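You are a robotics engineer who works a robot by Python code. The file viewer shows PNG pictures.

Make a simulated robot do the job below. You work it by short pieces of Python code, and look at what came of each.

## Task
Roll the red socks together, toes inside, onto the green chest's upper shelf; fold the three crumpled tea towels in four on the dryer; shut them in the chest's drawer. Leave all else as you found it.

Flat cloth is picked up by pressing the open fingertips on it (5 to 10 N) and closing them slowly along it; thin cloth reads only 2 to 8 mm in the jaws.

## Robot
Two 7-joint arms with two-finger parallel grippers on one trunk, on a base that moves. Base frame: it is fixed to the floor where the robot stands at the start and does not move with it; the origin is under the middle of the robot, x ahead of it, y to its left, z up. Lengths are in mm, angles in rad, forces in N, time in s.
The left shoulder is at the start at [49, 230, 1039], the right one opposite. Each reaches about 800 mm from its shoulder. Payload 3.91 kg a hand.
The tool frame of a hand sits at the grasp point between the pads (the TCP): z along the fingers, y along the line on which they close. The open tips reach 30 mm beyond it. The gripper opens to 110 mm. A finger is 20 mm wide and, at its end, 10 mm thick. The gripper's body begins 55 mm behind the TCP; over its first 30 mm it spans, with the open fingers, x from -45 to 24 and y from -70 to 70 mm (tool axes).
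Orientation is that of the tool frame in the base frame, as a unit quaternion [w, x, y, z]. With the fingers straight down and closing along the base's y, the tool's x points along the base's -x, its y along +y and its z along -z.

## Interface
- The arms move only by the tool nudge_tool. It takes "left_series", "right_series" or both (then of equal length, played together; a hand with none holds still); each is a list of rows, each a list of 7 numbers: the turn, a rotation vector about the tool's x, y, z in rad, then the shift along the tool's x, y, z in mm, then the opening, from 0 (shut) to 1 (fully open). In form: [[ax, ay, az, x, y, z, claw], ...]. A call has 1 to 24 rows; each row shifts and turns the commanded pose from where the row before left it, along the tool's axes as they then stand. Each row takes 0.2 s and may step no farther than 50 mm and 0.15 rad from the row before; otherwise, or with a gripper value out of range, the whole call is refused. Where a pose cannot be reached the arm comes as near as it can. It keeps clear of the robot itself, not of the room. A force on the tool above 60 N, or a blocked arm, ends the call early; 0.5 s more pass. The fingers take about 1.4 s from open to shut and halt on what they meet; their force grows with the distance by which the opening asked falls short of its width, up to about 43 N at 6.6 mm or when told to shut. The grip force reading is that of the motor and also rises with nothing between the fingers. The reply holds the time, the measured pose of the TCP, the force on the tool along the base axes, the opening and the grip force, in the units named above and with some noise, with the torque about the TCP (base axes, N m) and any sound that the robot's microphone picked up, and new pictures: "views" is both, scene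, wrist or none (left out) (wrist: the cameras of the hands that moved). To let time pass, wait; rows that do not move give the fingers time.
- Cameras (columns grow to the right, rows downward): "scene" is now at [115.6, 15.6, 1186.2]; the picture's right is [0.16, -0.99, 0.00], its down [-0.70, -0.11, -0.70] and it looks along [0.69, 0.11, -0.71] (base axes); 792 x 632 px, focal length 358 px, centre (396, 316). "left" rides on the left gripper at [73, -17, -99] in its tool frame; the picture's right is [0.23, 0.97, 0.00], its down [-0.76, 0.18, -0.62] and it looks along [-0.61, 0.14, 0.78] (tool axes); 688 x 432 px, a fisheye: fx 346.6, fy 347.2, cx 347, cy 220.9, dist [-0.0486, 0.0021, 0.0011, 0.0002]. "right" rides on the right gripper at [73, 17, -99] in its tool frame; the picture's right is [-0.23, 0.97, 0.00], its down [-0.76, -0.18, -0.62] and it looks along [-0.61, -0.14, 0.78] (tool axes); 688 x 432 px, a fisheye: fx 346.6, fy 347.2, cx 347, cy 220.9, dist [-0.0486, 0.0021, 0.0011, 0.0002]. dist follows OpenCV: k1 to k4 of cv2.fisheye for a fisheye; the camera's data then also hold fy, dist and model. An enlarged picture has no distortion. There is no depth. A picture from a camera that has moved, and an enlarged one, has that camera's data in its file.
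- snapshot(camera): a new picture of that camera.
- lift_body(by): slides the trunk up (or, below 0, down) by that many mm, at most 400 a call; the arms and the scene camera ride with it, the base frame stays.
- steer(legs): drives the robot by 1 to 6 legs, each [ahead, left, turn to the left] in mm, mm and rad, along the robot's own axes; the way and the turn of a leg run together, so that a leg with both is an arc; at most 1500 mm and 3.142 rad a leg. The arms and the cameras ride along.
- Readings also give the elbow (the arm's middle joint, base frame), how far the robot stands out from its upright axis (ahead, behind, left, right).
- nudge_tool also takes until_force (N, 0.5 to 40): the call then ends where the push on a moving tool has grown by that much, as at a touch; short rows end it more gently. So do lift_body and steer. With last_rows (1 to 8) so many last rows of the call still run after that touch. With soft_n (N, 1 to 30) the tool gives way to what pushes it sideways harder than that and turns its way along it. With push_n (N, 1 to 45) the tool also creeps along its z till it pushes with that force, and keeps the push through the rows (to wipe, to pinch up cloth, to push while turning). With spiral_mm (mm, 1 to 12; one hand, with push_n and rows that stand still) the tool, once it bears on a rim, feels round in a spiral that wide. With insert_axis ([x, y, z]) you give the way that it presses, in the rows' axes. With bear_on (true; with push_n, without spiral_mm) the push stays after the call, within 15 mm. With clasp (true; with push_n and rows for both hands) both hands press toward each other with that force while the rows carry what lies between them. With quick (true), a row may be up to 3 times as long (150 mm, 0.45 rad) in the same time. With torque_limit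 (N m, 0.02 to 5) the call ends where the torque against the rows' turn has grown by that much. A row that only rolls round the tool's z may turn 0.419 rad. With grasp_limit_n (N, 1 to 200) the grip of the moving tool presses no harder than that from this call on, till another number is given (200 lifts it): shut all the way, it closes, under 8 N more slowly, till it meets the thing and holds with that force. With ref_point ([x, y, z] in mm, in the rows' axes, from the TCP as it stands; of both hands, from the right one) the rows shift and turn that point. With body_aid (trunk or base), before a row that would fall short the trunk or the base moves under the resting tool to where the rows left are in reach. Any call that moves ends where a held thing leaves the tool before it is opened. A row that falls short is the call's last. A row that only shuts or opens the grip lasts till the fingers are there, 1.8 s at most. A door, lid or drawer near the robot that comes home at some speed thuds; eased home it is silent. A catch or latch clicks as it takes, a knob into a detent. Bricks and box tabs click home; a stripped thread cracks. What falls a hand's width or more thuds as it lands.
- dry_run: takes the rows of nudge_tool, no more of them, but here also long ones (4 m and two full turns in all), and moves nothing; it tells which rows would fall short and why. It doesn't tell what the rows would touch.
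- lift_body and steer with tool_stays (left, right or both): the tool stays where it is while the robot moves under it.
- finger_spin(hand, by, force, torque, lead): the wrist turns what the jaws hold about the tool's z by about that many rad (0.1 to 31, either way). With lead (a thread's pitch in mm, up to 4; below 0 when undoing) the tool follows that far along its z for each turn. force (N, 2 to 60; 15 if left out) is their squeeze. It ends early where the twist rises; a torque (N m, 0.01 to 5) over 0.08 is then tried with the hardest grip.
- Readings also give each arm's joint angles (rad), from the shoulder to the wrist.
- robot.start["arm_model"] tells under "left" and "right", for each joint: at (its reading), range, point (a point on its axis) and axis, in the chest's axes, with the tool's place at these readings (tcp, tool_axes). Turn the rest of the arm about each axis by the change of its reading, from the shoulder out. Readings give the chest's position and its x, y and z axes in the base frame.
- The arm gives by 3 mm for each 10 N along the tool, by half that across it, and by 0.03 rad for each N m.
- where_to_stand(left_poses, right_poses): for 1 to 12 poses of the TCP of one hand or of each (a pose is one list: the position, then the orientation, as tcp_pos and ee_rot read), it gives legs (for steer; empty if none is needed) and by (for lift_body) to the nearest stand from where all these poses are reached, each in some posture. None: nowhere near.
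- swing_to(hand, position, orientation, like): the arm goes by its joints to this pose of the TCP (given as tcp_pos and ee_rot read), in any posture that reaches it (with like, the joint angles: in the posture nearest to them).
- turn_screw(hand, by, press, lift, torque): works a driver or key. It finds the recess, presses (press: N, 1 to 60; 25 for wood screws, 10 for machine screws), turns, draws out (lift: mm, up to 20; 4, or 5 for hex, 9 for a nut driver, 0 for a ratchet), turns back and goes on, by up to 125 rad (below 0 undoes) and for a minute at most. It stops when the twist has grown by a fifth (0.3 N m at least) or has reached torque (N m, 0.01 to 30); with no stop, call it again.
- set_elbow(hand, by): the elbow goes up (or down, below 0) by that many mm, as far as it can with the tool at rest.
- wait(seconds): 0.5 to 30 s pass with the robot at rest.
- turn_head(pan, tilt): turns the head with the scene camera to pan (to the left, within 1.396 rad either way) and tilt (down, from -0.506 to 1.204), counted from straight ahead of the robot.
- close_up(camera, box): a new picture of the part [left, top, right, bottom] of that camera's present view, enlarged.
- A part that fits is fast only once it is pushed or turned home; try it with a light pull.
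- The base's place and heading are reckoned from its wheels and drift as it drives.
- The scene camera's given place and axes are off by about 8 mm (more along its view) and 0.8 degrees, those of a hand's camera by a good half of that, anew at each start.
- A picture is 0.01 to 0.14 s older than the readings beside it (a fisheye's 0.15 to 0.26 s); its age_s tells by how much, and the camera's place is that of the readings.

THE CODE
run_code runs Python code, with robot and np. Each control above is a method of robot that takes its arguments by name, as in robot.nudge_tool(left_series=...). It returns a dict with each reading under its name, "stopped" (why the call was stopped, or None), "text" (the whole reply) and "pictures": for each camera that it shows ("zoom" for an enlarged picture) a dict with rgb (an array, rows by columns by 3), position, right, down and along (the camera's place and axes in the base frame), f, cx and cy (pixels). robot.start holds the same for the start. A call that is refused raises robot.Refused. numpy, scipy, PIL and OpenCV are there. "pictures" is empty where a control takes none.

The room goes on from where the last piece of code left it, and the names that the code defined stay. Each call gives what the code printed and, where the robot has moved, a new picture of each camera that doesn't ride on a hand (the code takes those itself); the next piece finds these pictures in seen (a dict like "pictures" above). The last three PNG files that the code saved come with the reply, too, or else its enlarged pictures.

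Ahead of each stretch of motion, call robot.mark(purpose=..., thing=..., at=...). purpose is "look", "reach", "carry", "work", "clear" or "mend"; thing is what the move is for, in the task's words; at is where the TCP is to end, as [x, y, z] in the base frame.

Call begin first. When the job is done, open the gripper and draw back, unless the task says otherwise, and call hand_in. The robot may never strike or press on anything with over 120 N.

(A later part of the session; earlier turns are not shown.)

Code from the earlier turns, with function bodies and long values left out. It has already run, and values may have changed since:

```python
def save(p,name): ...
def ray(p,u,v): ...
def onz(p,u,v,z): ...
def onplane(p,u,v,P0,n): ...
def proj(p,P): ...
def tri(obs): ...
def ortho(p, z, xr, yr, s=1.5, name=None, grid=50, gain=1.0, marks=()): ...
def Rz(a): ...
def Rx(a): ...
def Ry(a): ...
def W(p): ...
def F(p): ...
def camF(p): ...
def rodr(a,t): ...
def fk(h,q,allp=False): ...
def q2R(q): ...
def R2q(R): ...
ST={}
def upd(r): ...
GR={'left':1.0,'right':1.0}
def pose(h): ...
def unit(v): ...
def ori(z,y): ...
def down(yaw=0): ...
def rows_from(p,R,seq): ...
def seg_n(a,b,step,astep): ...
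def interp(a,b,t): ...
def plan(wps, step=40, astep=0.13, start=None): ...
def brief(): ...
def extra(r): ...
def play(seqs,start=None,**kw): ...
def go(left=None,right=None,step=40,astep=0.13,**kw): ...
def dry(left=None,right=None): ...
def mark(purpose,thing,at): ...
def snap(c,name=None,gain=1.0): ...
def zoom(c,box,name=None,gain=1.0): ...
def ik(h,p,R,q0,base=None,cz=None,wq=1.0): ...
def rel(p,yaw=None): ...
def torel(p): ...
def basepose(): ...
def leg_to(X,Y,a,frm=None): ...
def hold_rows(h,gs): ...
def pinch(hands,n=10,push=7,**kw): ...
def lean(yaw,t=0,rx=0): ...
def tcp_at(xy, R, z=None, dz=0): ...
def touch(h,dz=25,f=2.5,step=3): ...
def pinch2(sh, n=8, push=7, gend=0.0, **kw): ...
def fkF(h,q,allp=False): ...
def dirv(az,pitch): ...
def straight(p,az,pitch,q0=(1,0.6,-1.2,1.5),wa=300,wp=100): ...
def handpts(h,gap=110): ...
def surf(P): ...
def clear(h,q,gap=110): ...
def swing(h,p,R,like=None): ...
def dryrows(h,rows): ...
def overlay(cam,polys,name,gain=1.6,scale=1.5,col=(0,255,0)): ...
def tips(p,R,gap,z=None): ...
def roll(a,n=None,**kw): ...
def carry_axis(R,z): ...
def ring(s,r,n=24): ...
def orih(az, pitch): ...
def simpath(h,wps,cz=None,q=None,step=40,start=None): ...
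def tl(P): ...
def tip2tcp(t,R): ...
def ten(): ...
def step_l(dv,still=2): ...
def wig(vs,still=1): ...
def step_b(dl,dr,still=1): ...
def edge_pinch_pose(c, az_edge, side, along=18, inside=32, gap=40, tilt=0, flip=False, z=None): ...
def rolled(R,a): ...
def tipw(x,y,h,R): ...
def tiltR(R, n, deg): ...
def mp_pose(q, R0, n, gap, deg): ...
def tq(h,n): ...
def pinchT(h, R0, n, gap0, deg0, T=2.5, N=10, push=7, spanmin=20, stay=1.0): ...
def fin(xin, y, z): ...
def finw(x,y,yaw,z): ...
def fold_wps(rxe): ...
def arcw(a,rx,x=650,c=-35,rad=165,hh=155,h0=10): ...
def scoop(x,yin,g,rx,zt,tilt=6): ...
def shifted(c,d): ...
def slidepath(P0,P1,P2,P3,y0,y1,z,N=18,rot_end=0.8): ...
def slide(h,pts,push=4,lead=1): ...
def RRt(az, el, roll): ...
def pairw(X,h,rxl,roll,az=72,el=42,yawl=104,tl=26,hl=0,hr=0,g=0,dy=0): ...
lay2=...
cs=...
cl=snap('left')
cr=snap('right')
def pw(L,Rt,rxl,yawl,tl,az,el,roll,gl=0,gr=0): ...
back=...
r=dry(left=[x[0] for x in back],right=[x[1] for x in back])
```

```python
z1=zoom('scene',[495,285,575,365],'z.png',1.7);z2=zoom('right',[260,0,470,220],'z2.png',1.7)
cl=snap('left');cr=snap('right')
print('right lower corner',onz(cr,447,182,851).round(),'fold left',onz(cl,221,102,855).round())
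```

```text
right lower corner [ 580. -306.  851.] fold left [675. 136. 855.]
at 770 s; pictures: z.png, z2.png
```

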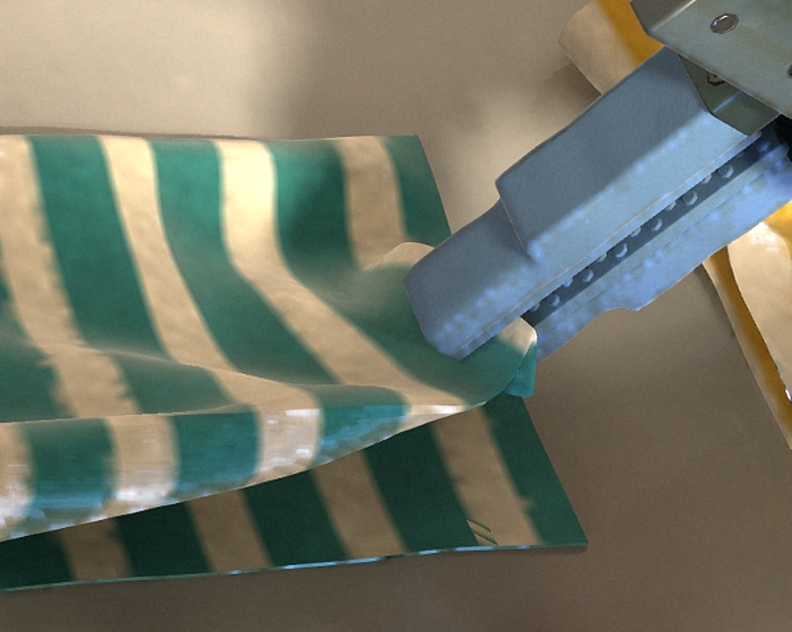

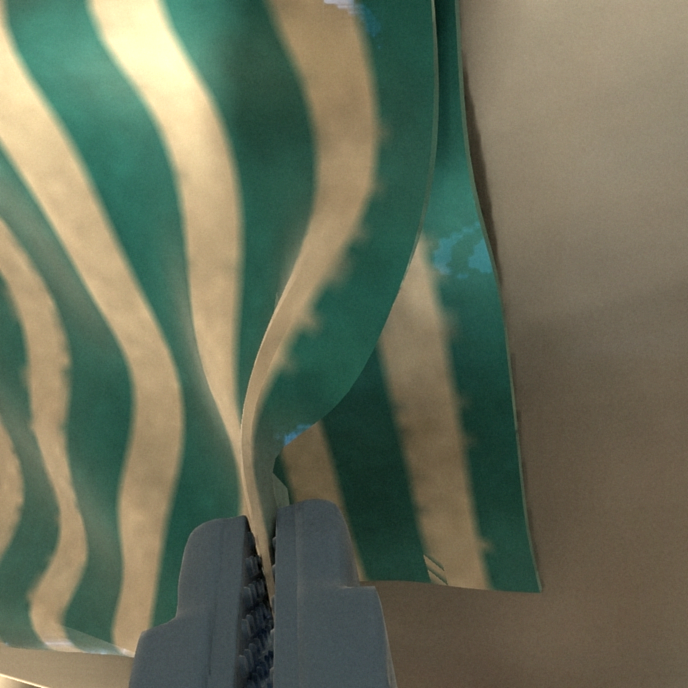

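```python
a=pw((555,113,26),(599,-279,31),38,97,16,96,58,4)
go(left=[a[0]],right=[a[1]],step=10)
pl,Rl=pose('left');pr,Rr=pose('right')
mark('clear','teal tea towel',pr+[0,-20,100])
wl=[(pl,Rl,0.12),(pl+[0,0,1],Rl,0.24),(pl+[0,0,3],Rl,0.34),(pl+[0,0,4],Rl,0.38),(pl-Rl[:,2]*22+[0,0,4],Rl,0.38),(pl-Rl[:,2]*50+[0,0,12],Rl,0.38),(pl+[-20,45,120],lean(100,20,20),0.42)]
wr=[(pr,Rr,0.12),(pr+[0,0,1],Rr,0.24),(pr+[0,0,2],Rr,0.34),(pr+[0,0,3],Rr,0.38),(pr-Rr[:,2]*22+[0,0,3],Rr,0.38),(pr-Rr[:,2]*50+[0,0,8],Rr,0.38),(pr+[15,-20,115],lean(-178,8,22),0.42)]
go(left=wl,right=wr,step=25)
brief();cs=snap('scene');z1=zoom('scene',[270,250,600,410],'z.png',1.6);ortho(cs,855,(480,820),(-380,200),1.6,'o.png',gain=1.6);snap('right','r.png',1.3)
```

```text
> left joints allow a turn about the tool's z of: [4.014, -3.142]
  > right joints allow a turn about the tool's z of: [2.793, -3.316]
  > stops so far: 2
  > left joints allow a turn about the tool's z of: [2.793, -3.491]
  > right joints allow a turn about the tool's z of: [2.443, -3.491]
  > stops so far: 2
left p [ 516.15  162.02 1020.9 ] z [0.39, -0.26, -0.88] y [-0.91, -0.27, -0.32] F [-0.1  -0.03  0.1 ] gap 44.7 gf 0.1 q [1.04, 1.13, -1.0, 2.37, -1.92, 1.38, -0.17]
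right p [ 615.22 -314.38 1023.6 ] z [0.12, 0.37, -0.92] y [0.08, -0.93, -0.37] F [ 0.68 -0.23  0.1 ] gap 45.2 gf 0.1 q [1.32, 1.09, -1.22, 1.67, -1.41, 1.41, 0.48]
t 778.0 base [125.85 -26.09] -0.006 chest z 1190.5 stopped None
at 778 s; pictures: scene, z.png, o.png, r.png
```

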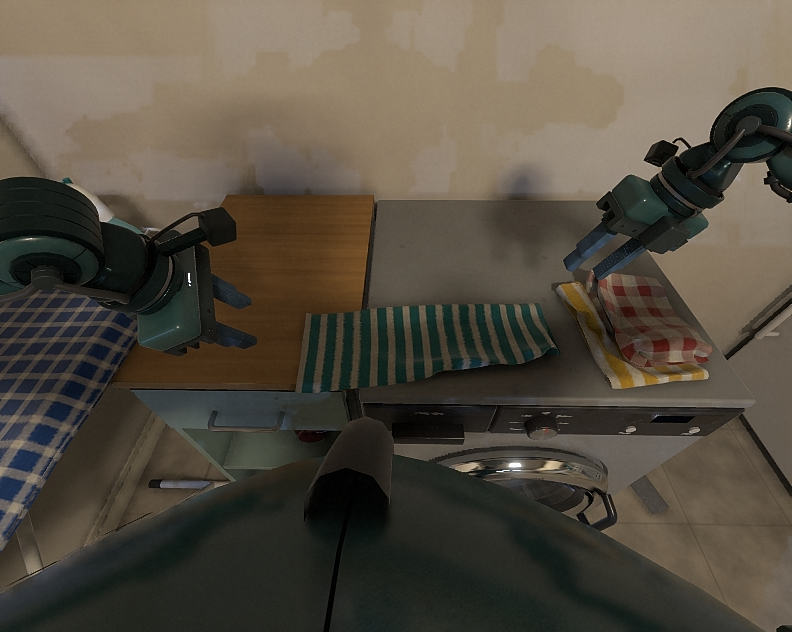

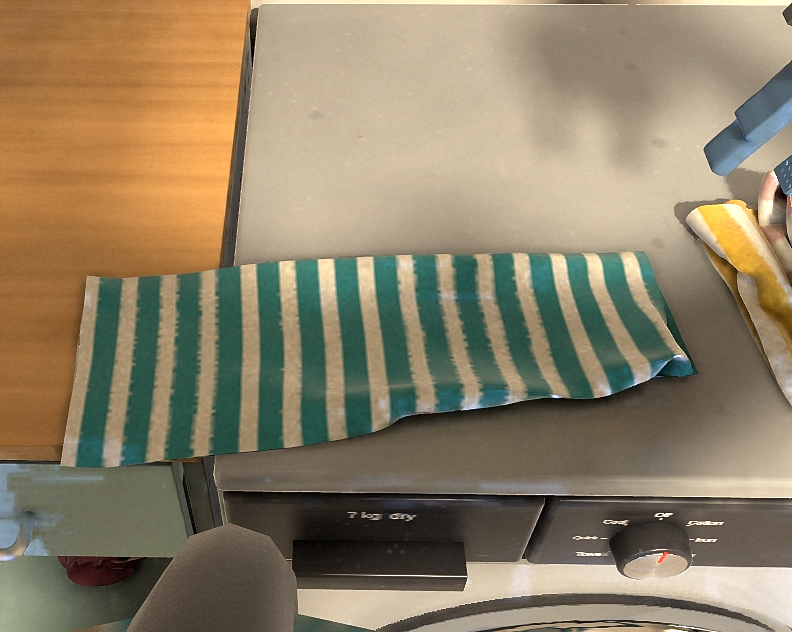

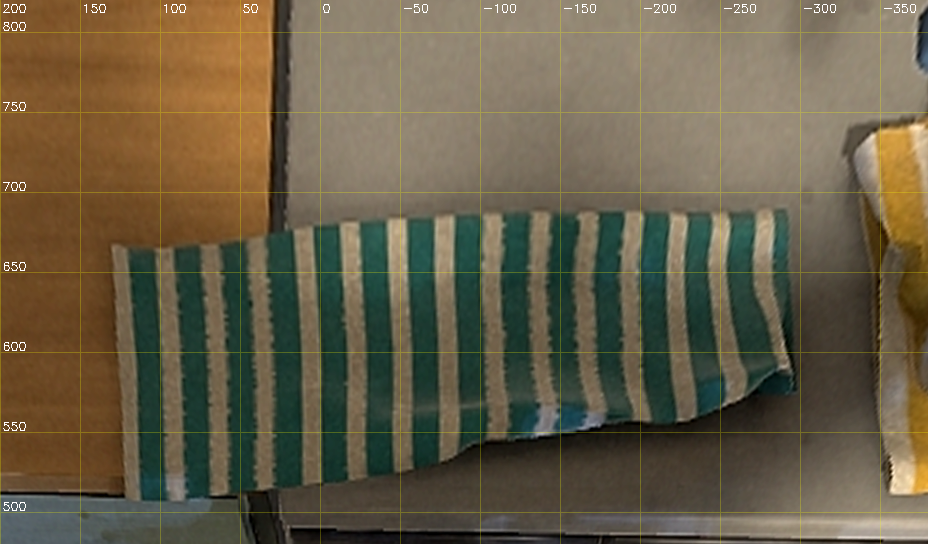

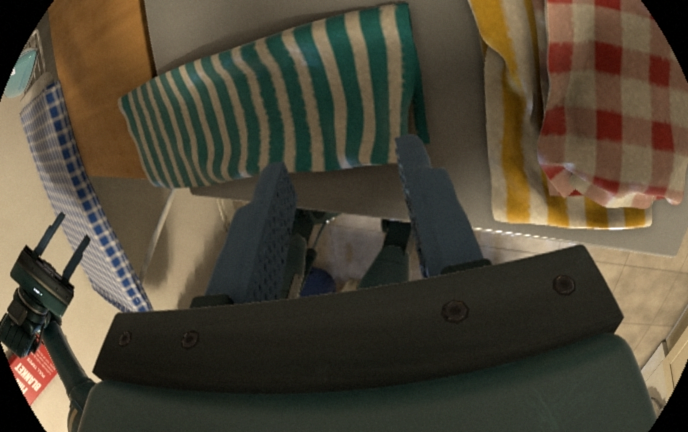

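```python
z1=zoom('scene',[470,295,570,375],'z.png',1.9);z2=zoom('right',[280,0,470,190],'z2.png',1.8);cl=snap('left','l.png',1.4)
```

```text
at 778 s; pictures: z.png, z2.png, l.png
```

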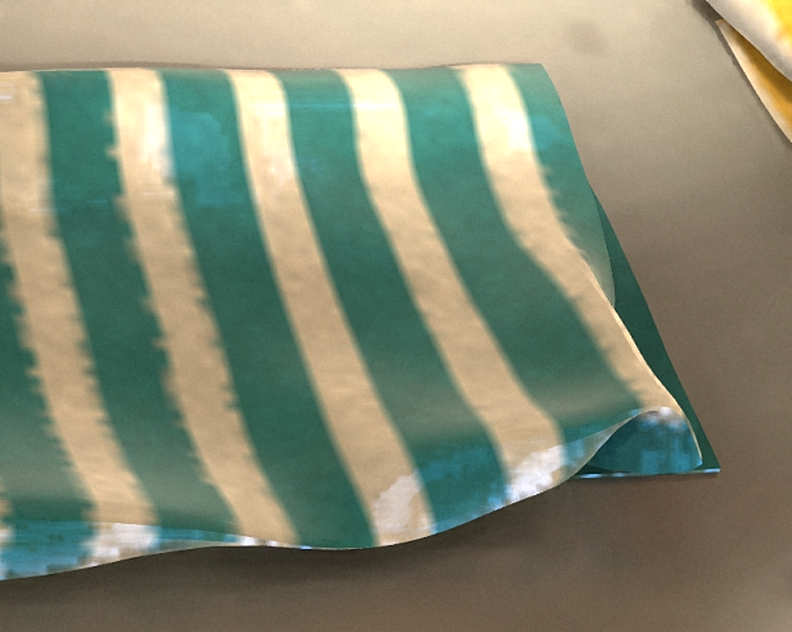

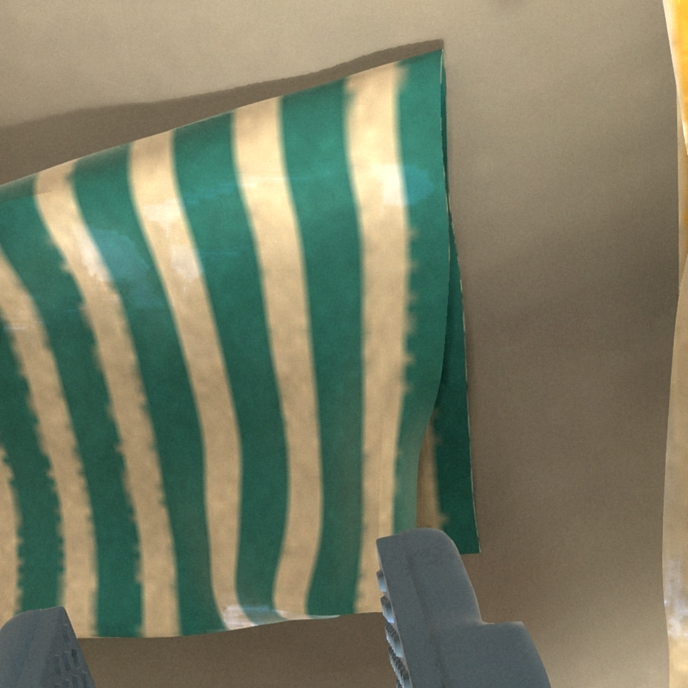

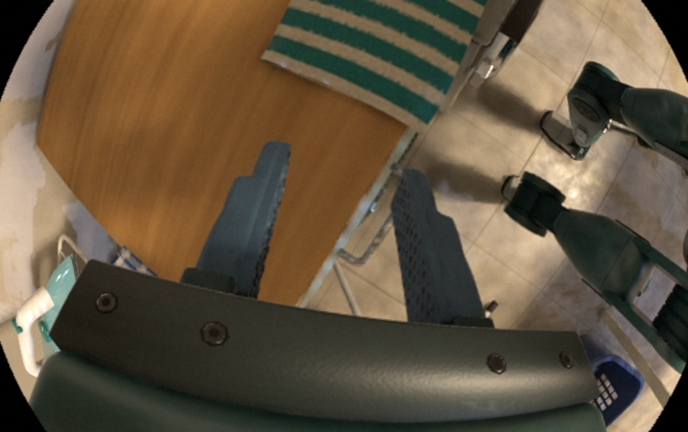

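```python
z3=zoom('left',[245,0,480,150],'z.png',1.9);z4=zoom('scene',[280,300,400,405],'z2.png',1.8);z5=zoom('scene',[380,330,500,400],'z3.png',1.9)
print(onz(cl,262,58,855).round(),onz(cl,421,133,853).round())
```

```text
[671. 131. 855.] [512. 125. 853.]
at 778 s; pictures: z.png, z2.png, z3.png
```

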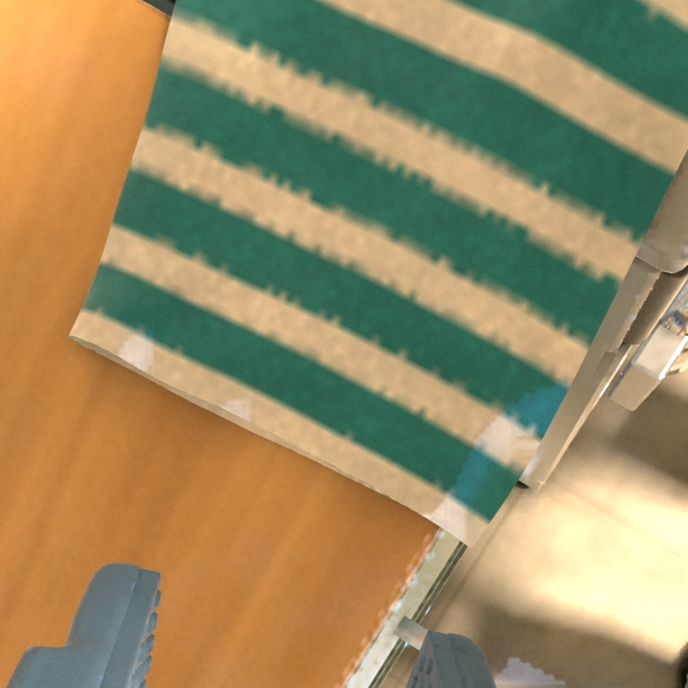

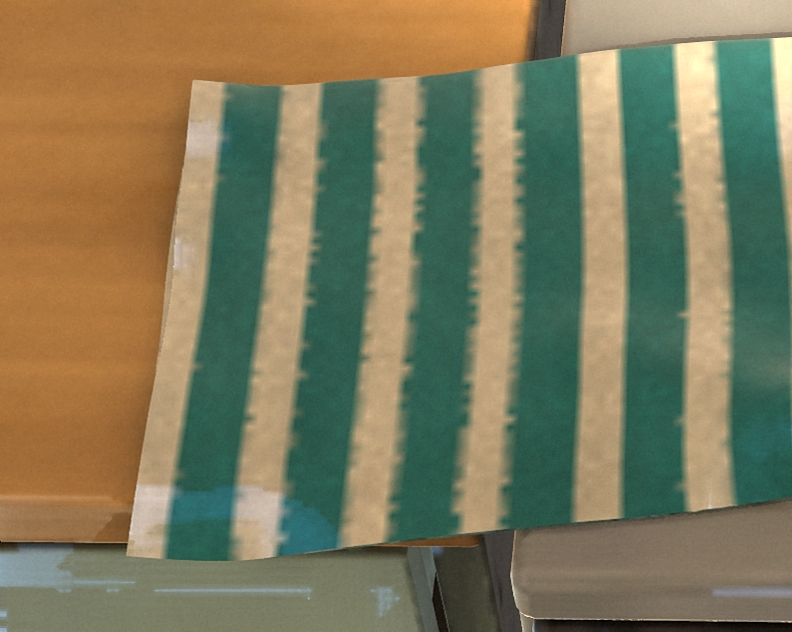

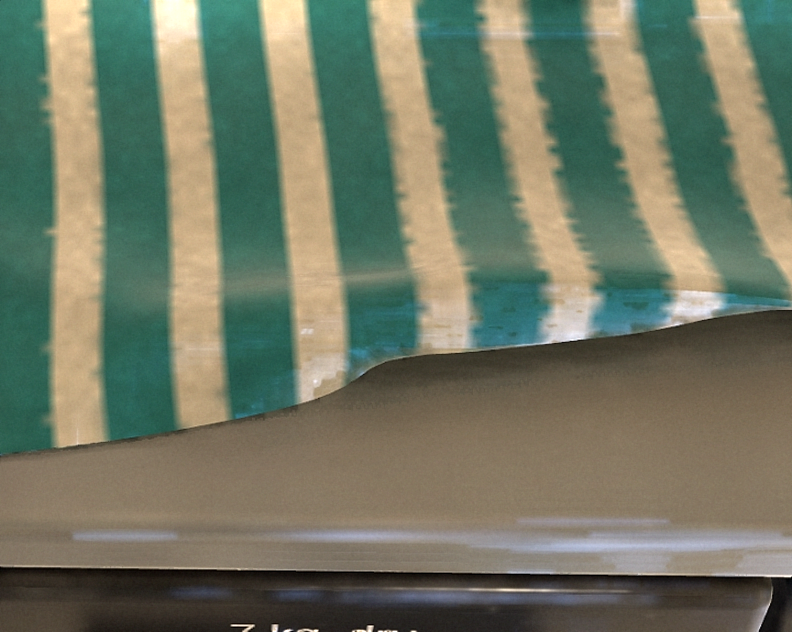

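```python
Rp=lean(-84,12)
pp=tcp_at((567,-262),Rp)
mark('mend','teal tea towel',pp)
w=[(pp+[8,-12,85],lean(-110,10,8),0.38),(pp+[0,0,45],Rp,40/110)]
r=dry(right=w+[(pp,Rp),(tipw(690,-262,110,Rp),Rp),(tipw(765,-255,25,lean(-84,5,0)),lean(-84,5,0))])
go(right=w,step=30)
cr=snap('right','r.png',1.4);ortho(cr,862,(520,720),(-340,-160),4,'o.png',gain=1.7,marks=[(547,-264),(587,-260)]);z2=zoom('right',[230,20,500,260],'z2.png',1.8)
```

```text
every row is in reach
  > right joints allow a turn about the tool's z of: [3.84, -2.094]
  > stops so far: 2
at 781 s; pictures: scene, r.png, o.png, z2.png
```

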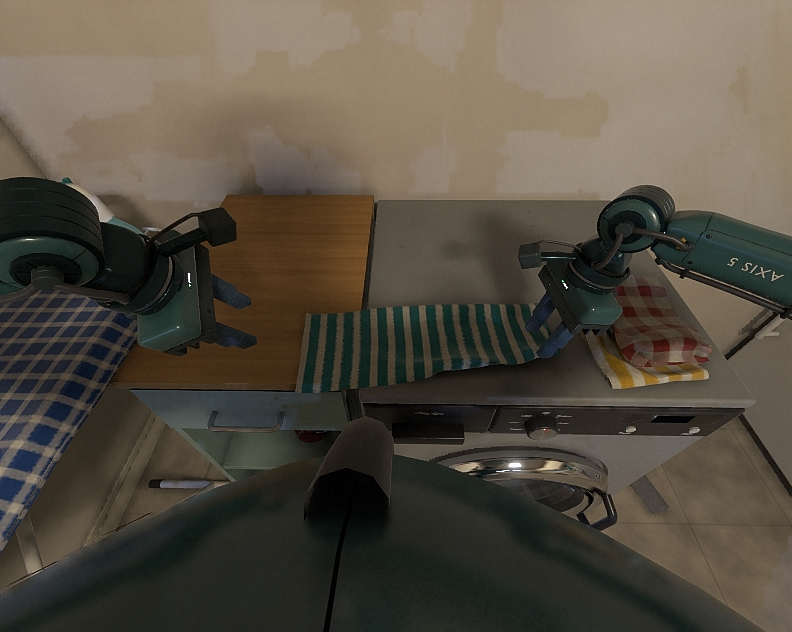

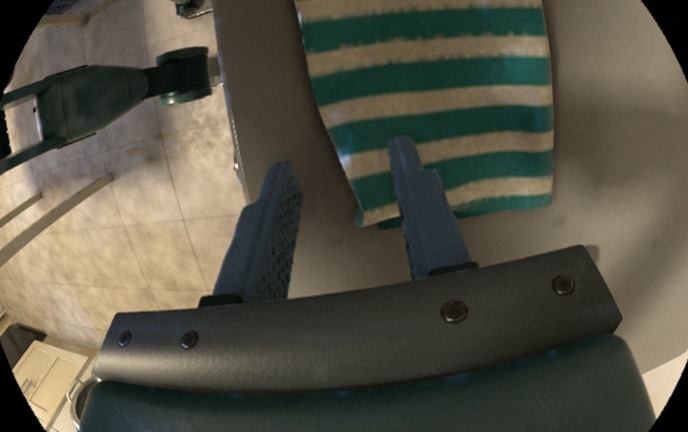

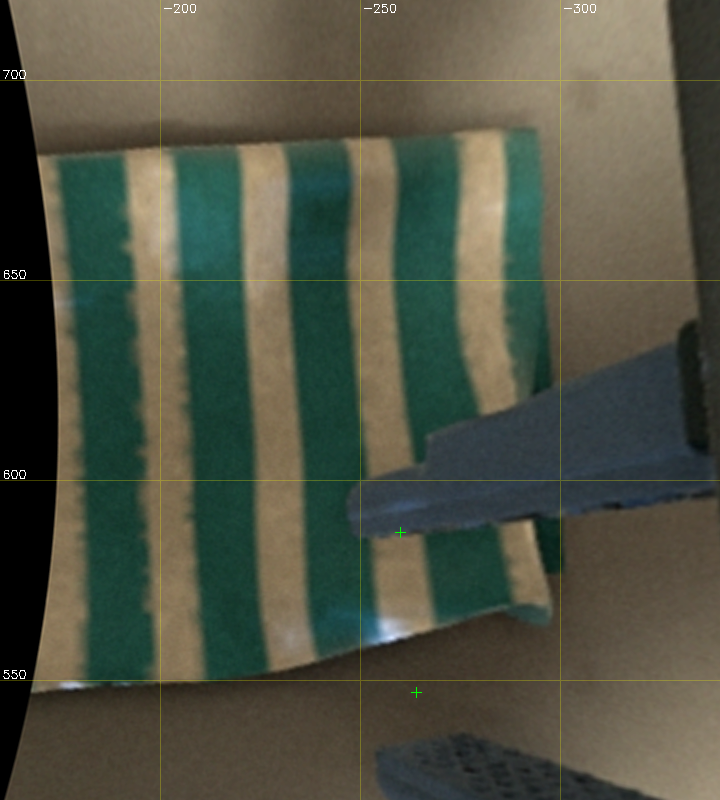

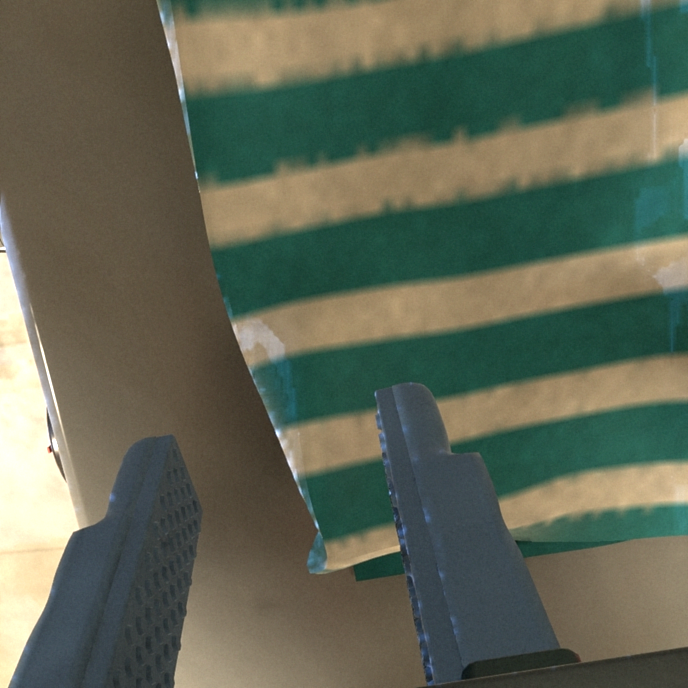

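```python
pp=tcp_at((568,-264),Rp)
go(right=[(pp+[0,0,12],Rp,40/110)],step=20)
touch('right',dz=18,f=2.5,step=2.5)
s=int(np.sign(Rp[0,1]))
pinch2({'right':s},n=7,push=4)
p,R=pose('right');print(p,ST['right_finger_gap'])
go(right=[(p+[8,0,35],lean(-84,12,0),0),(p+[45,0,80],lean(-84,12,5),0)],step=18)
brief();snap('right','r.png',1.4);z1=zoom('scene',[430,260,590,390],'z.png',1.8)
```

```text
> right joints allow a turn about the tool's z of: [3.84, -2.094]
  > stops so far: 2
  > right joints allow a turn about the tool's z of: [3.84, -2.094]
  > stops so far: 2
  > stopped in row 8 (right hand): the force on the tool changed by as much as was asked; the commanded pose now lies on the row's line, as far along as the tool got
STOPPED stopped in row 8 (right hand): the force on the tool changed by as much as was asked; the commanded pose now lies on the row's line, as far along as the tool got
touch right [ 568.18 -261.35  883.1 ] [ 0.12 -0.07  1.3 ]
  > right joints allow a turn about the tool's z of: [4.014, -1.92]
  > stops so far: 2
[ 584.93 -258.93  883.5 ] 7.2
  > right joints allow a turn about the tool's z of: [4.014, -1.92]
  > stops so far: 2
left p [ 516.34  162.07 1020.8 ] z [0.39, -0.26, -0.88] y [-0.91, -0.27, -0.32] F [0.17 0.15 0.  ] gap 44.7 gf 0.0 q [1.04, 1.13, -1.0, 2.37, -1.92, 1.38, -0.17]
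right p [ 631.47 -258.77  962.5 ] z [-0.11, 0.19, -0.98] y [0.99, 0.12, -0.09] F [ 0.44 -0.09 -0.2 ] gap 2.3 gf 43.1 q [1.32, 0.77, -1.32, 1.45, -1.54, 1.6, -1.02]
t 787.9 base [125.85 -26.09] -0.006 chest z 1190.5 stopped None
at 788 s; pictures: scene, r.png, z.png
```

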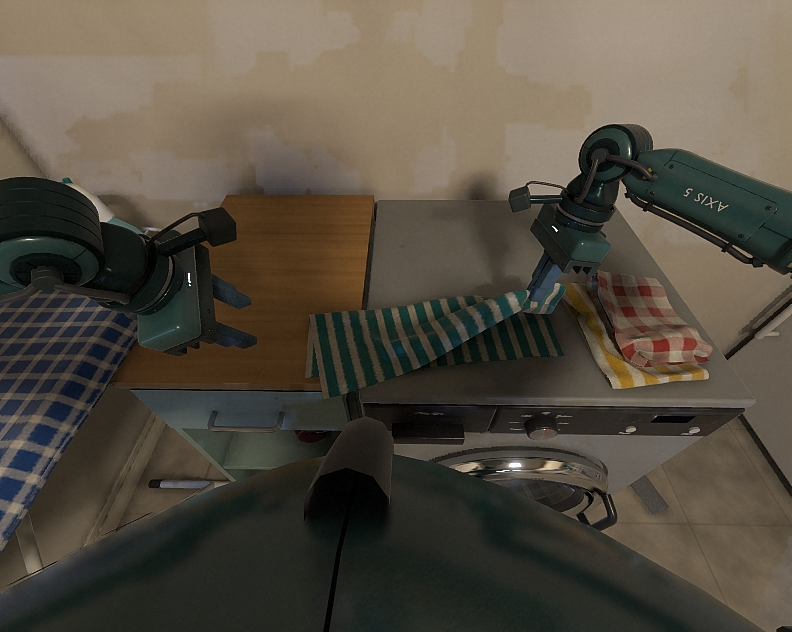

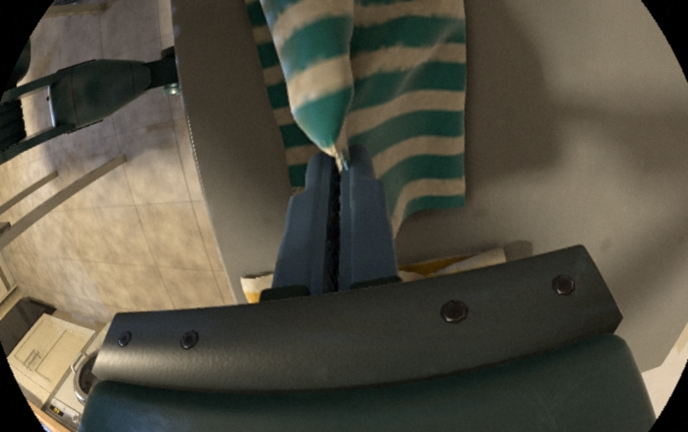

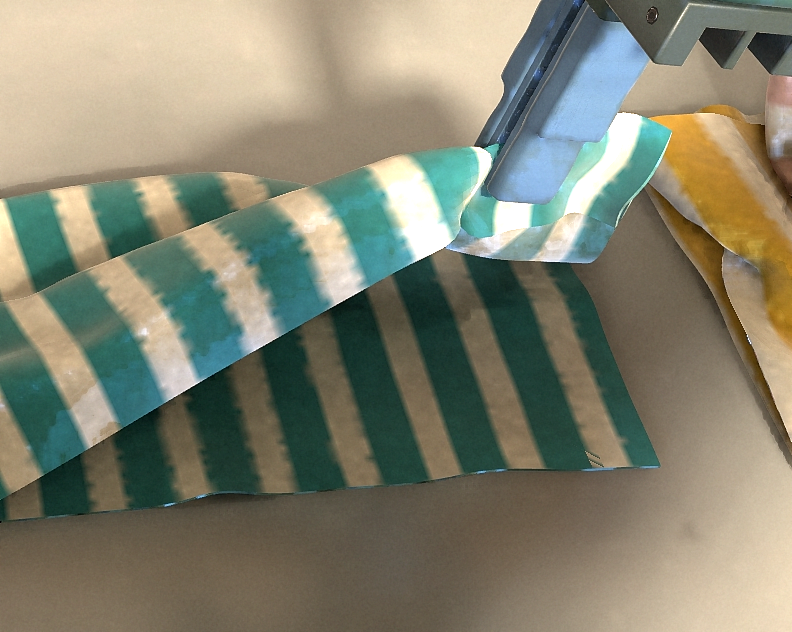

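```python
cl=snap('left','l.png',1.4);cs=snap('scene')
z4=zoom('scene',[290,300,400,410],'z2.png',1.8);z3=zoom('left',[245,0,520,150],'z.png',1.8)
ortho(cs,853,(460,820),(-380,200),1.6,'o.png',gain=1.6)
```

```text
at 788 s; pictures: z2.png, z.png, o.png
```

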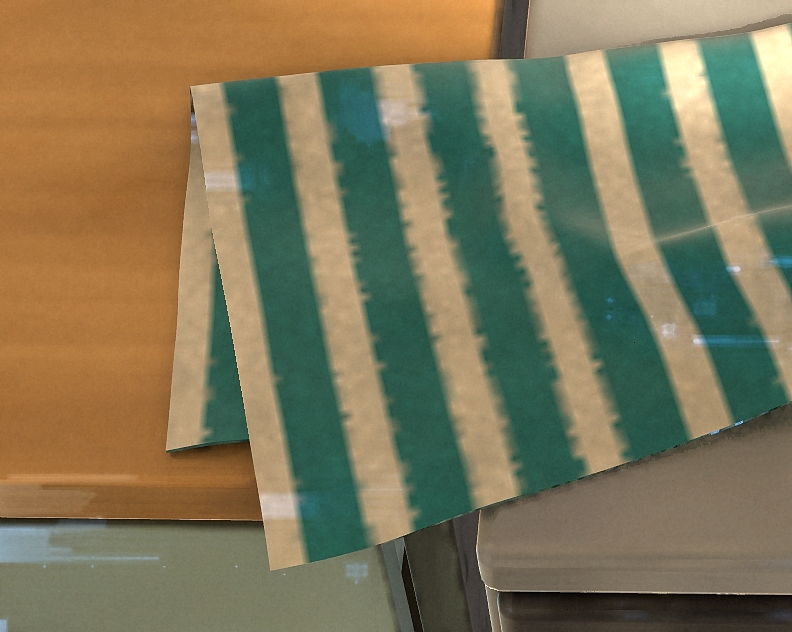

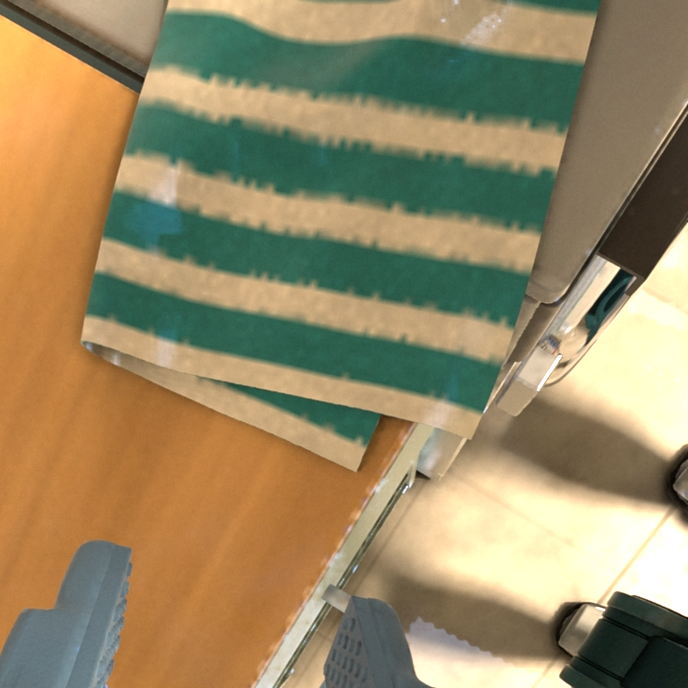

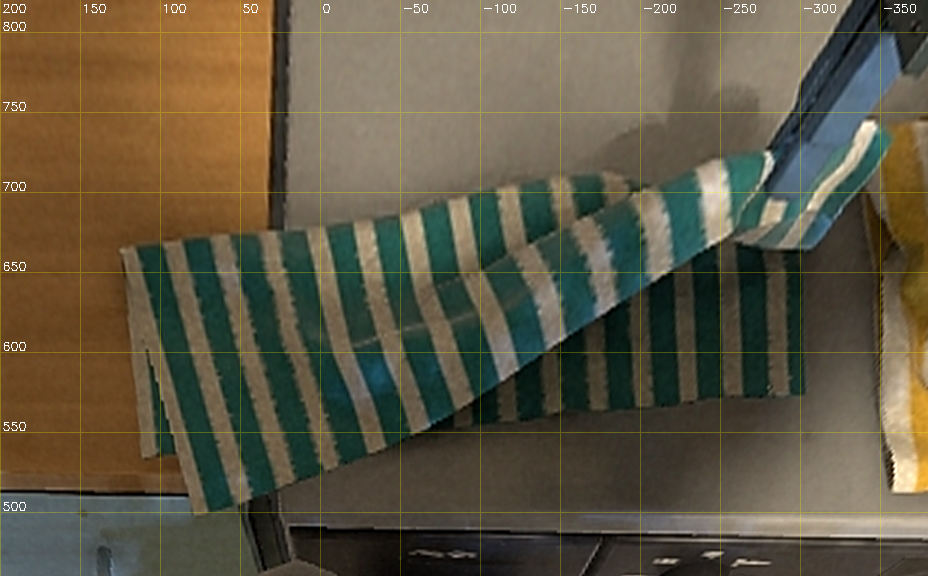

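```python
for a,b in [((472,438),(271,570)),((360,470),(166,450)),((82,343),(191,86)),((503,362),(372,546)),((530,275),(473,507))]:
    X,e=tri([(z3,*a),(z4,*b)]);print(X.round(0),np.round(e,1),onz(z3,*a,853).round())
print('chest edge',onz(z3,400,440,850).round(),onz(z3,255,680,850).round())
```

```text
[502.  80. 843.] [0.5 0.5] [502.  82. 853.]
[534. 112. 850.] [0.6 0.6] [533. 112. 853.]
[665. 124. 851.] [0.4 0.4] [665. 124. 853.]
[507.  53. 847.] [0.1 0.1] [507.  54. 853.]
[515.  27. 853.] [0.2 0.2] [515.  26. 853.]
chest edge [526.  95. 850.] [527. 213. 850.]
at 788 s; pictures: none, as the robot has not moved
```

```python
def lowpad(q,R,gap):
    # TCP such that the lower (near) pad's tip-edge centre is at q
    s=np.sign(-R[2,1]);return np.asarray(q,float)-R@np.array([0,s*gap/2,30])
for yaw,tl,rx in [(104,22,50),(104,22,42),(100,28,45),(104,18,35)]:
    R=lean(yaw,tl,rx)
    w=[(lowpad((478,72,880),R,34),R),(lowpad((484,70,838),R,34),R),(lowpad((508,68,840),R,34),R),(lowpad((518,69,854),R,2),R)]
    print(yaw,tl,rx,R[:,2].round(2),end=' ');dry(left=w)
    o=simpath('left',w,step=100);print('   ',[x[4].round().tolist() for x in o[-4:]])
```

```text
104 22 50 [ 0.8  -0.05 -0.6 ] left hand would fall short: row 1, 2, 3, 4 (row 1: joint 4 at its end (1 is at the shoulder); short by 98.0 mm and 0.367 rad; another posture of the arm reaches the last pose; with body_aid the robot looks for a place from which the rows are in reach)
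    [[485.0, 232.0, 1223.0], [488.0, 225.0, 1187.0], [487.0, 233.0, 1201.0], [487.0, 228.0, 1203.0]]
104 22 42 [ 0.72 -0.11 -0.69] left hand would fall short: row 1, 2, 3, 4 (row 1: joint 4 at its end (1 is at the shoulder); short by 79.0 mm and 0.227 rad; another posture of the arm reaches the last pose; with body_aid the robot looks for a place from which the rows are in reach)
    [[476.0, 265.0, 1250.0], [483.0, 254.0, 1214.0], [481.0, 262.0, 1224.0], [481.0, 257.0, 1228.0]]
100 28 45 [ 0.75 -0.2  -0.62] left hand would fall short: row 1, 2, 3, 4 (row 1: joint 4 at its end (1 is at the shoulder); short by 89.0 mm and 0.279 rad; another posture of the arm reaches the last pose; with body_aid the robot looks for a place from which the rows are in reach)
    [[478.0, 251.0, 1252.0], [485.0, 243.0, 1215.0], [482.0, 254.0, 1227.0], [483.0, 247.0, 1230.0]]
104 18 35 [ 0.62 -0.11 -0.78] every row is in reach
    [[391.0, 400.0, 1082.0], [457.0, 336.0, 1177.0], [457.0, 338.0, 1186.0], [459.0, 334.0, 1188.0]]
at 788 s; pictures: scene
```

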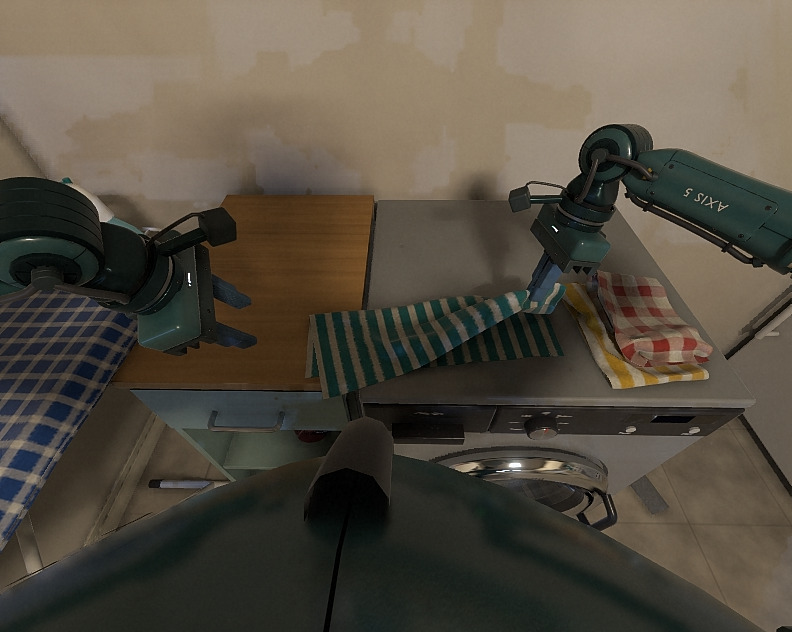

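```python
RC=lean(104,18,35)
mark('mend','teal tea towel',lowpad((527,72,860),RC,2))
w=[(lowpad((486,76,900),RC,34),RC,34/110),(lowpad((488,68,846),RC,34),RC,34/110),(lowpad((493,66,839),RC,34),RC,34/110)]
r=dry(left=w)
if r['text'].startswith('every'):
    go(left=w,step=22)
    brief();cl=snap('left','l.png',1.4);z3=zoom('left',[230,60,500,300],'z.png',1.7)
    pl,Rl=pose('left');print(onz(cl,340,200,848))
```

```text
every row is in reach
  > left joints allow a turn about the tool's z of: [4.363, -2.269]
  > stops so far: 2
left p [487.64  75.69 871.8 ] z [0.62, -0.11, -0.78] y [-0.75, -0.38, -0.55] F [-0.78  0.21  0.2 ] gap 33.9 gf 0.1 q [1.35, 0.65, -2.09, 2.33, -2.86, 1.38, 0.79]
right p [ 631.06 -258.78  962.1 ] z [-0.11, 0.19, -0.98] y [0.99, 0.12, -0.09] F [ 0.14  0.24 -0.1 ] gap 2.3 gf 43.4 q [1.32, 0.77, -1.32, 1.45, -1.54, 1.6, -1.02]
t 790.4 base [125.85 -26.09] -0.006 chest z 1190.3 stopped None
[500.56  85.05 848.  ]
at 790 s; pictures: scene, l.png, z.png
```

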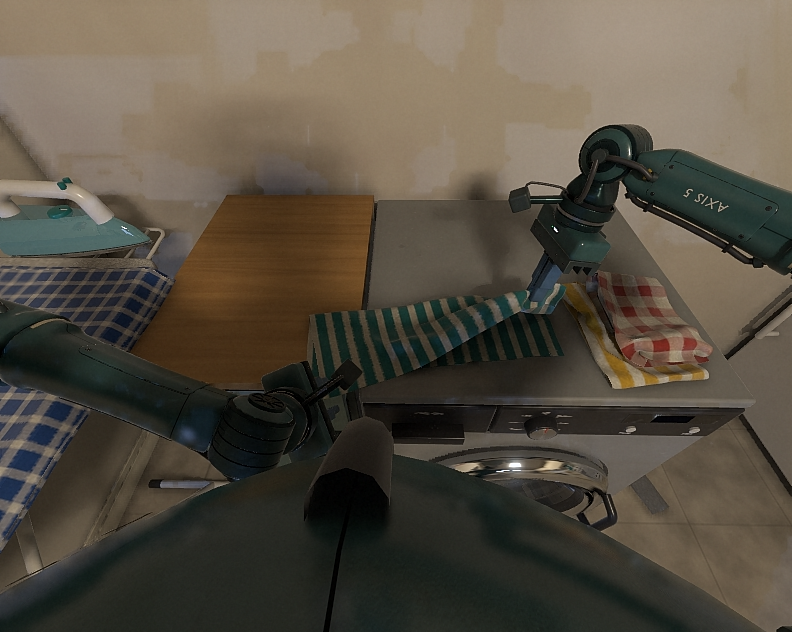

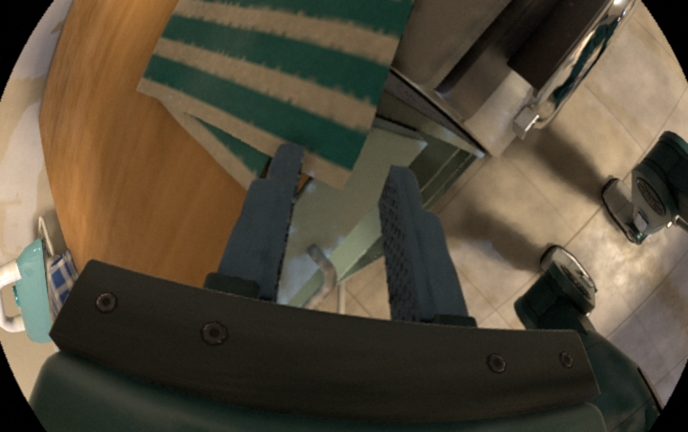

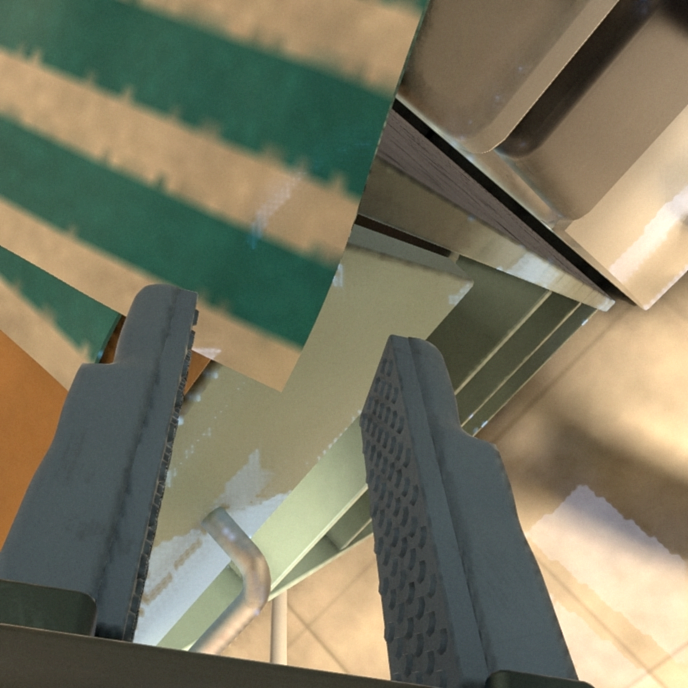

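```python
for z in (838,843,848,853): print(z,onz(z3,281,391,z).round(1),onz(z3,212,360,z).round(1))
print(cl['position'])
pl,Rl=pose('left');print(pl+Rl@[0,17,30],pl+Rl@[0,-17,30])
```

```text
838 [506.   85.3 838. ] [523.4  91.8 838. ]
843 [504.2  83.2 843. ] [521.1  89.5 843. ]
848 [502.5  81.1 848. ] [518.7  87.2 848. ]
853 [500.7  79.  853. ] [516.3  84.9 853. ]
[456.08  25.81 980.5 ]
[493.49  66.07 839.21] [518.97  78.83 857.75]
at 790 s; pictures: none, as the robot has not moved
```

```python
seq=[((503,67,840),32),((510,69,845),26),((516,70,852),18),((522,71,858),11),((526,72,861),5),((527,72,862),0)]
w=[(lowpad(q,RC,max(g,2)),RC,g/110) for q,g in seq]
pl,Rl=pose('left')
r=upd(robot.nudge_tool(left_series=rows_from(pl,Rl,w)+hold_rows('left',[0,0])));GR['left']=0
print(ST['left_finger_gap'],F(ST['left_ft_force']))
R=lean(102,20,25)
go(left=[(tipw(545,84,50,R),R,0)],step=20)
brief();cl=snap('left','l.png',1.4)
```

```text
2.0 [-0.17  0.26  1.4 ]
  > left joints allow a turn about the tool's z of: [4.014, -3.665]
  > stops so far: 2
left p [530.76  90.56 927.1 ] z [0.48, -0.21, -0.85] y [-0.86, -0.33, -0.4] F [-0.15  0.17  0.1 ] gap 2.0 gf 29.5 q [1.6, 0.82, -2.0, 2.28, -2.39, 1.05, 0.46]
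right p [ 631.02 -259.    962.1 ] z [-0.11, 0.19, -0.98] y [0.99, 0.12, -0.09] F [ 0.26  0.17 -0.1 ] gap 2.3 gf 43.2 q [1.32, 0.77, -1.32, 1.45, -1.54, 1.6, -1.02]
t 793.7 base [125.85 -26.09] -0.006 chest z 1191.0 stopped None
at 794 s; pictures: scene, l.png
```

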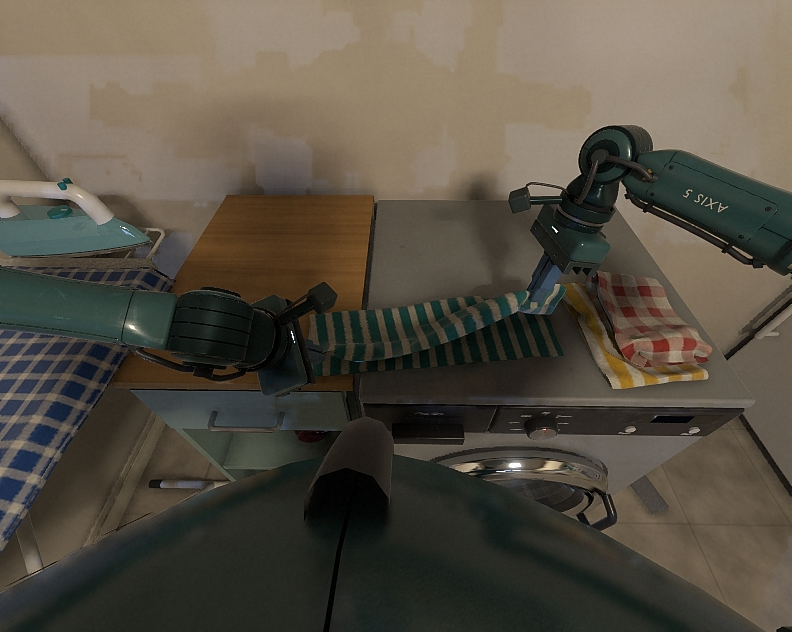

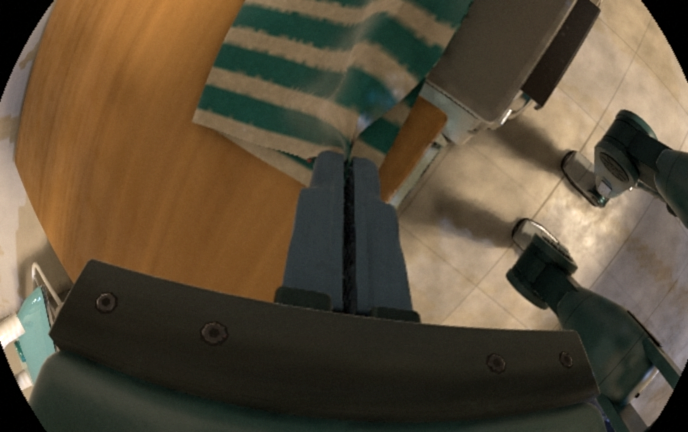

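```python
z3=zoom('left',[280,90,420,230],'z.png',1.7)
for X,rx in [(775,0),(790,-6),(805,-12),(815,-18)]:
    R=lean(-84,6,rx);print(X,rx,end=' ');dry(right=[(tipw(720,-255,90,R),R),(tipw(X,-255,14,R),R)])
for X,rx,h in [(750,-5,90),(770,0,80),(790,8,60)]:
    R=lean(104,22,rx);print(X,rx,end=' ');dry(left=[(tipw(650,105,130,R),R),(tipw(X,118,h,R),R)])
```

```text
775 0 every row is in reach
790 -6 every row is in reach
805 -12 every row is in reach
815 -18 every row is in reach
750 -5 every row is in reach
770 0 every row is in reach
790 8 every row is in reach
at 794 s; pictures: scene, z.png
```

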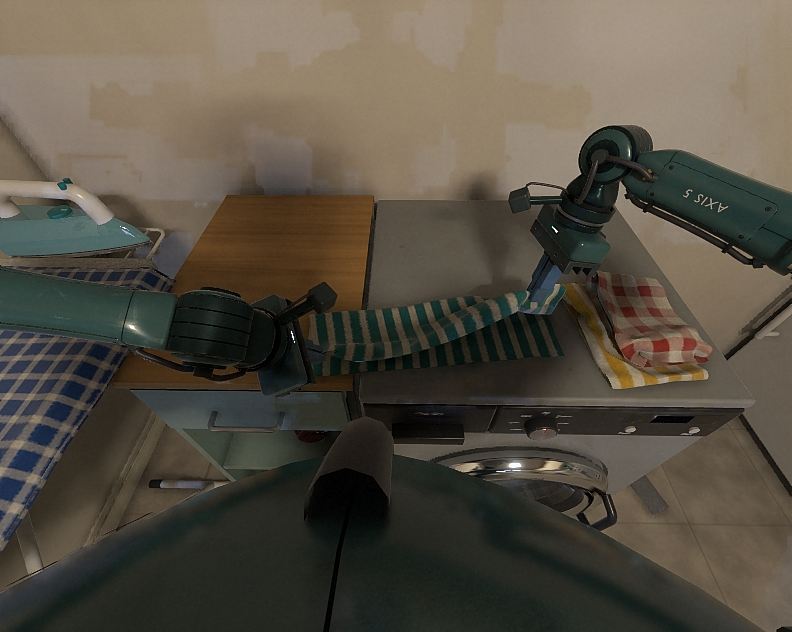

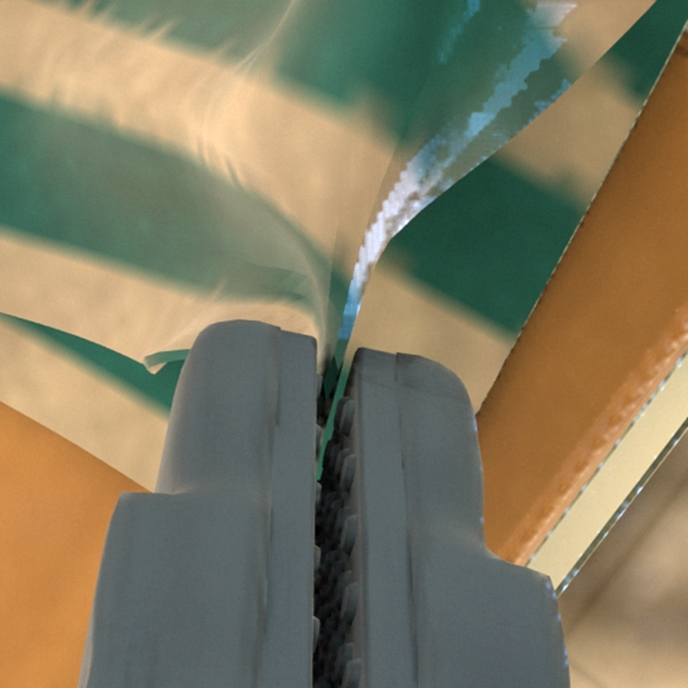

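```python
def pw2(L,Rt,rxl,rxr,tl=22,tr=8,gl=0,gr=0,yl=102,yr=-84):
    a=lean(yl,tl,rxl);b=lean(yr,tr,rxr);return (tipw(*L,a),a,gl),(tipw(*Rt,b),b,gr)
fl=[pw2((590,98,118),(655,-254,98),15,5,tr=12),pw2((670,110,142),(710,-252,100),5,5,tr=10),pw2((740,116,120),(762,-249,68),0,2),pw2((772,118,85),(790,-247,36),2,-3),pw2((780,118,72),(802,-246,14),4,-8,tr=6)]
r=dry(left=[x[0] for x in fl],right=[x[1] for x in fl])
if r['text'].startswith('every'):
    mark('mend','teal tea towel',fl[-1][1][0])
    go(left=[x[0] for x in fl],right=[x[1] for x in fl],step=20)
    brief();snap('right','r.png',1.4);z1=zoom('scene',[400,215,580,375],'z.png',1.7)
```

```text
right hand would fall short: row 4 (row 4: the arm is stretched; short by 8.0 mm and 0.017 rad; another posture of the arm reaches the last pose; with body_aid the robot looks for a place from which the rows are in reach)
at 794 s; pictures: scene
```

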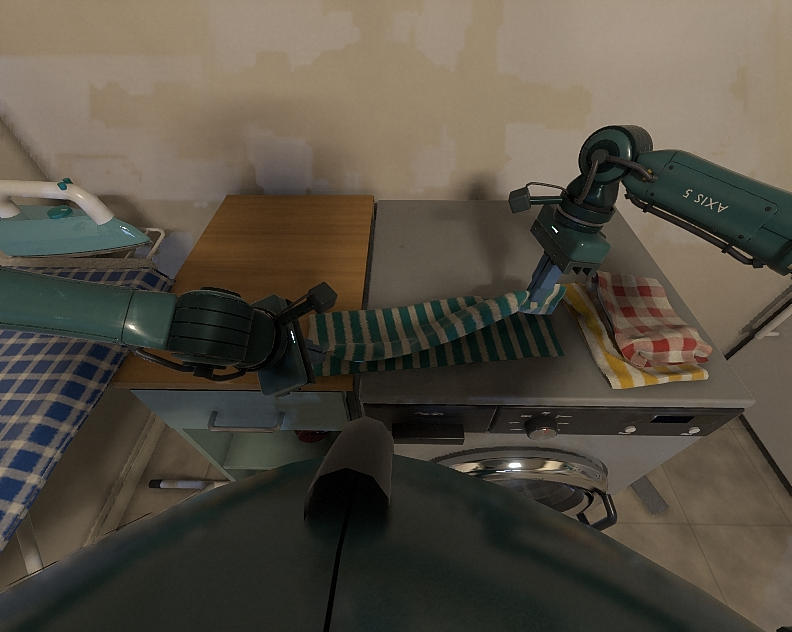

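```python
fl=[pw2((590,98,118),(655,-254,98),15,3,tr=12),pw2((670,110,142),(710,-252,100),5,0,tr=10),pw2((740,116,120),(762,-249,68),0,-4),pw2((772,118,85),(790,-247,36),2,-9),pw2((780,118,72),(802,-246,14),4,-12,tr=6)]
r=dry(left=[x[0] for x in fl],right=[x[1] for x in fl])
if r['text'].startswith('every'):
    mark('mend','teal tea towel',fl[-1][1][0])
    go(left=[x[0] for x in fl],right=[x[1] for x in fl],step=20)
    brief();snap('right','r.png',1.4);z1=zoom('scene',[400,215,580,375],'z.png',1.7)
```

```text
every row is in reach
  > left joints allow a turn about the tool's z of: [1.92, -4.189]
  > right joints allow a turn about the tool's z of: [4.363, -1.571]
  > stops so far: 2
left p [775.49 127.31 952.7 ] z [0.15, -0.36, -0.92] y [-0.97, -0.23, -0.07] F [0.1  0.03 0.  ] gap 2.0 gf 29.2 q [1.52, 0.4, -1.73, 0.83, -1.19, 1.13, -1.0]
right p [ 795.84 -248.96  895.2 ] z [0.19, 0.12, -0.97] y [0.98, 0.08, 0.21] F [0.04 0.63 0.2 ] gap 2.3 gf 42.9 q [1.33, 0.3, -1.36, 0.58, -1.74, 1.23, -1.42]
t 798.1 base [125.85 -26.09] -0.006 chest z 1189.9 stopped None
at 798 s; pictures: scene, r.png, z.png
```

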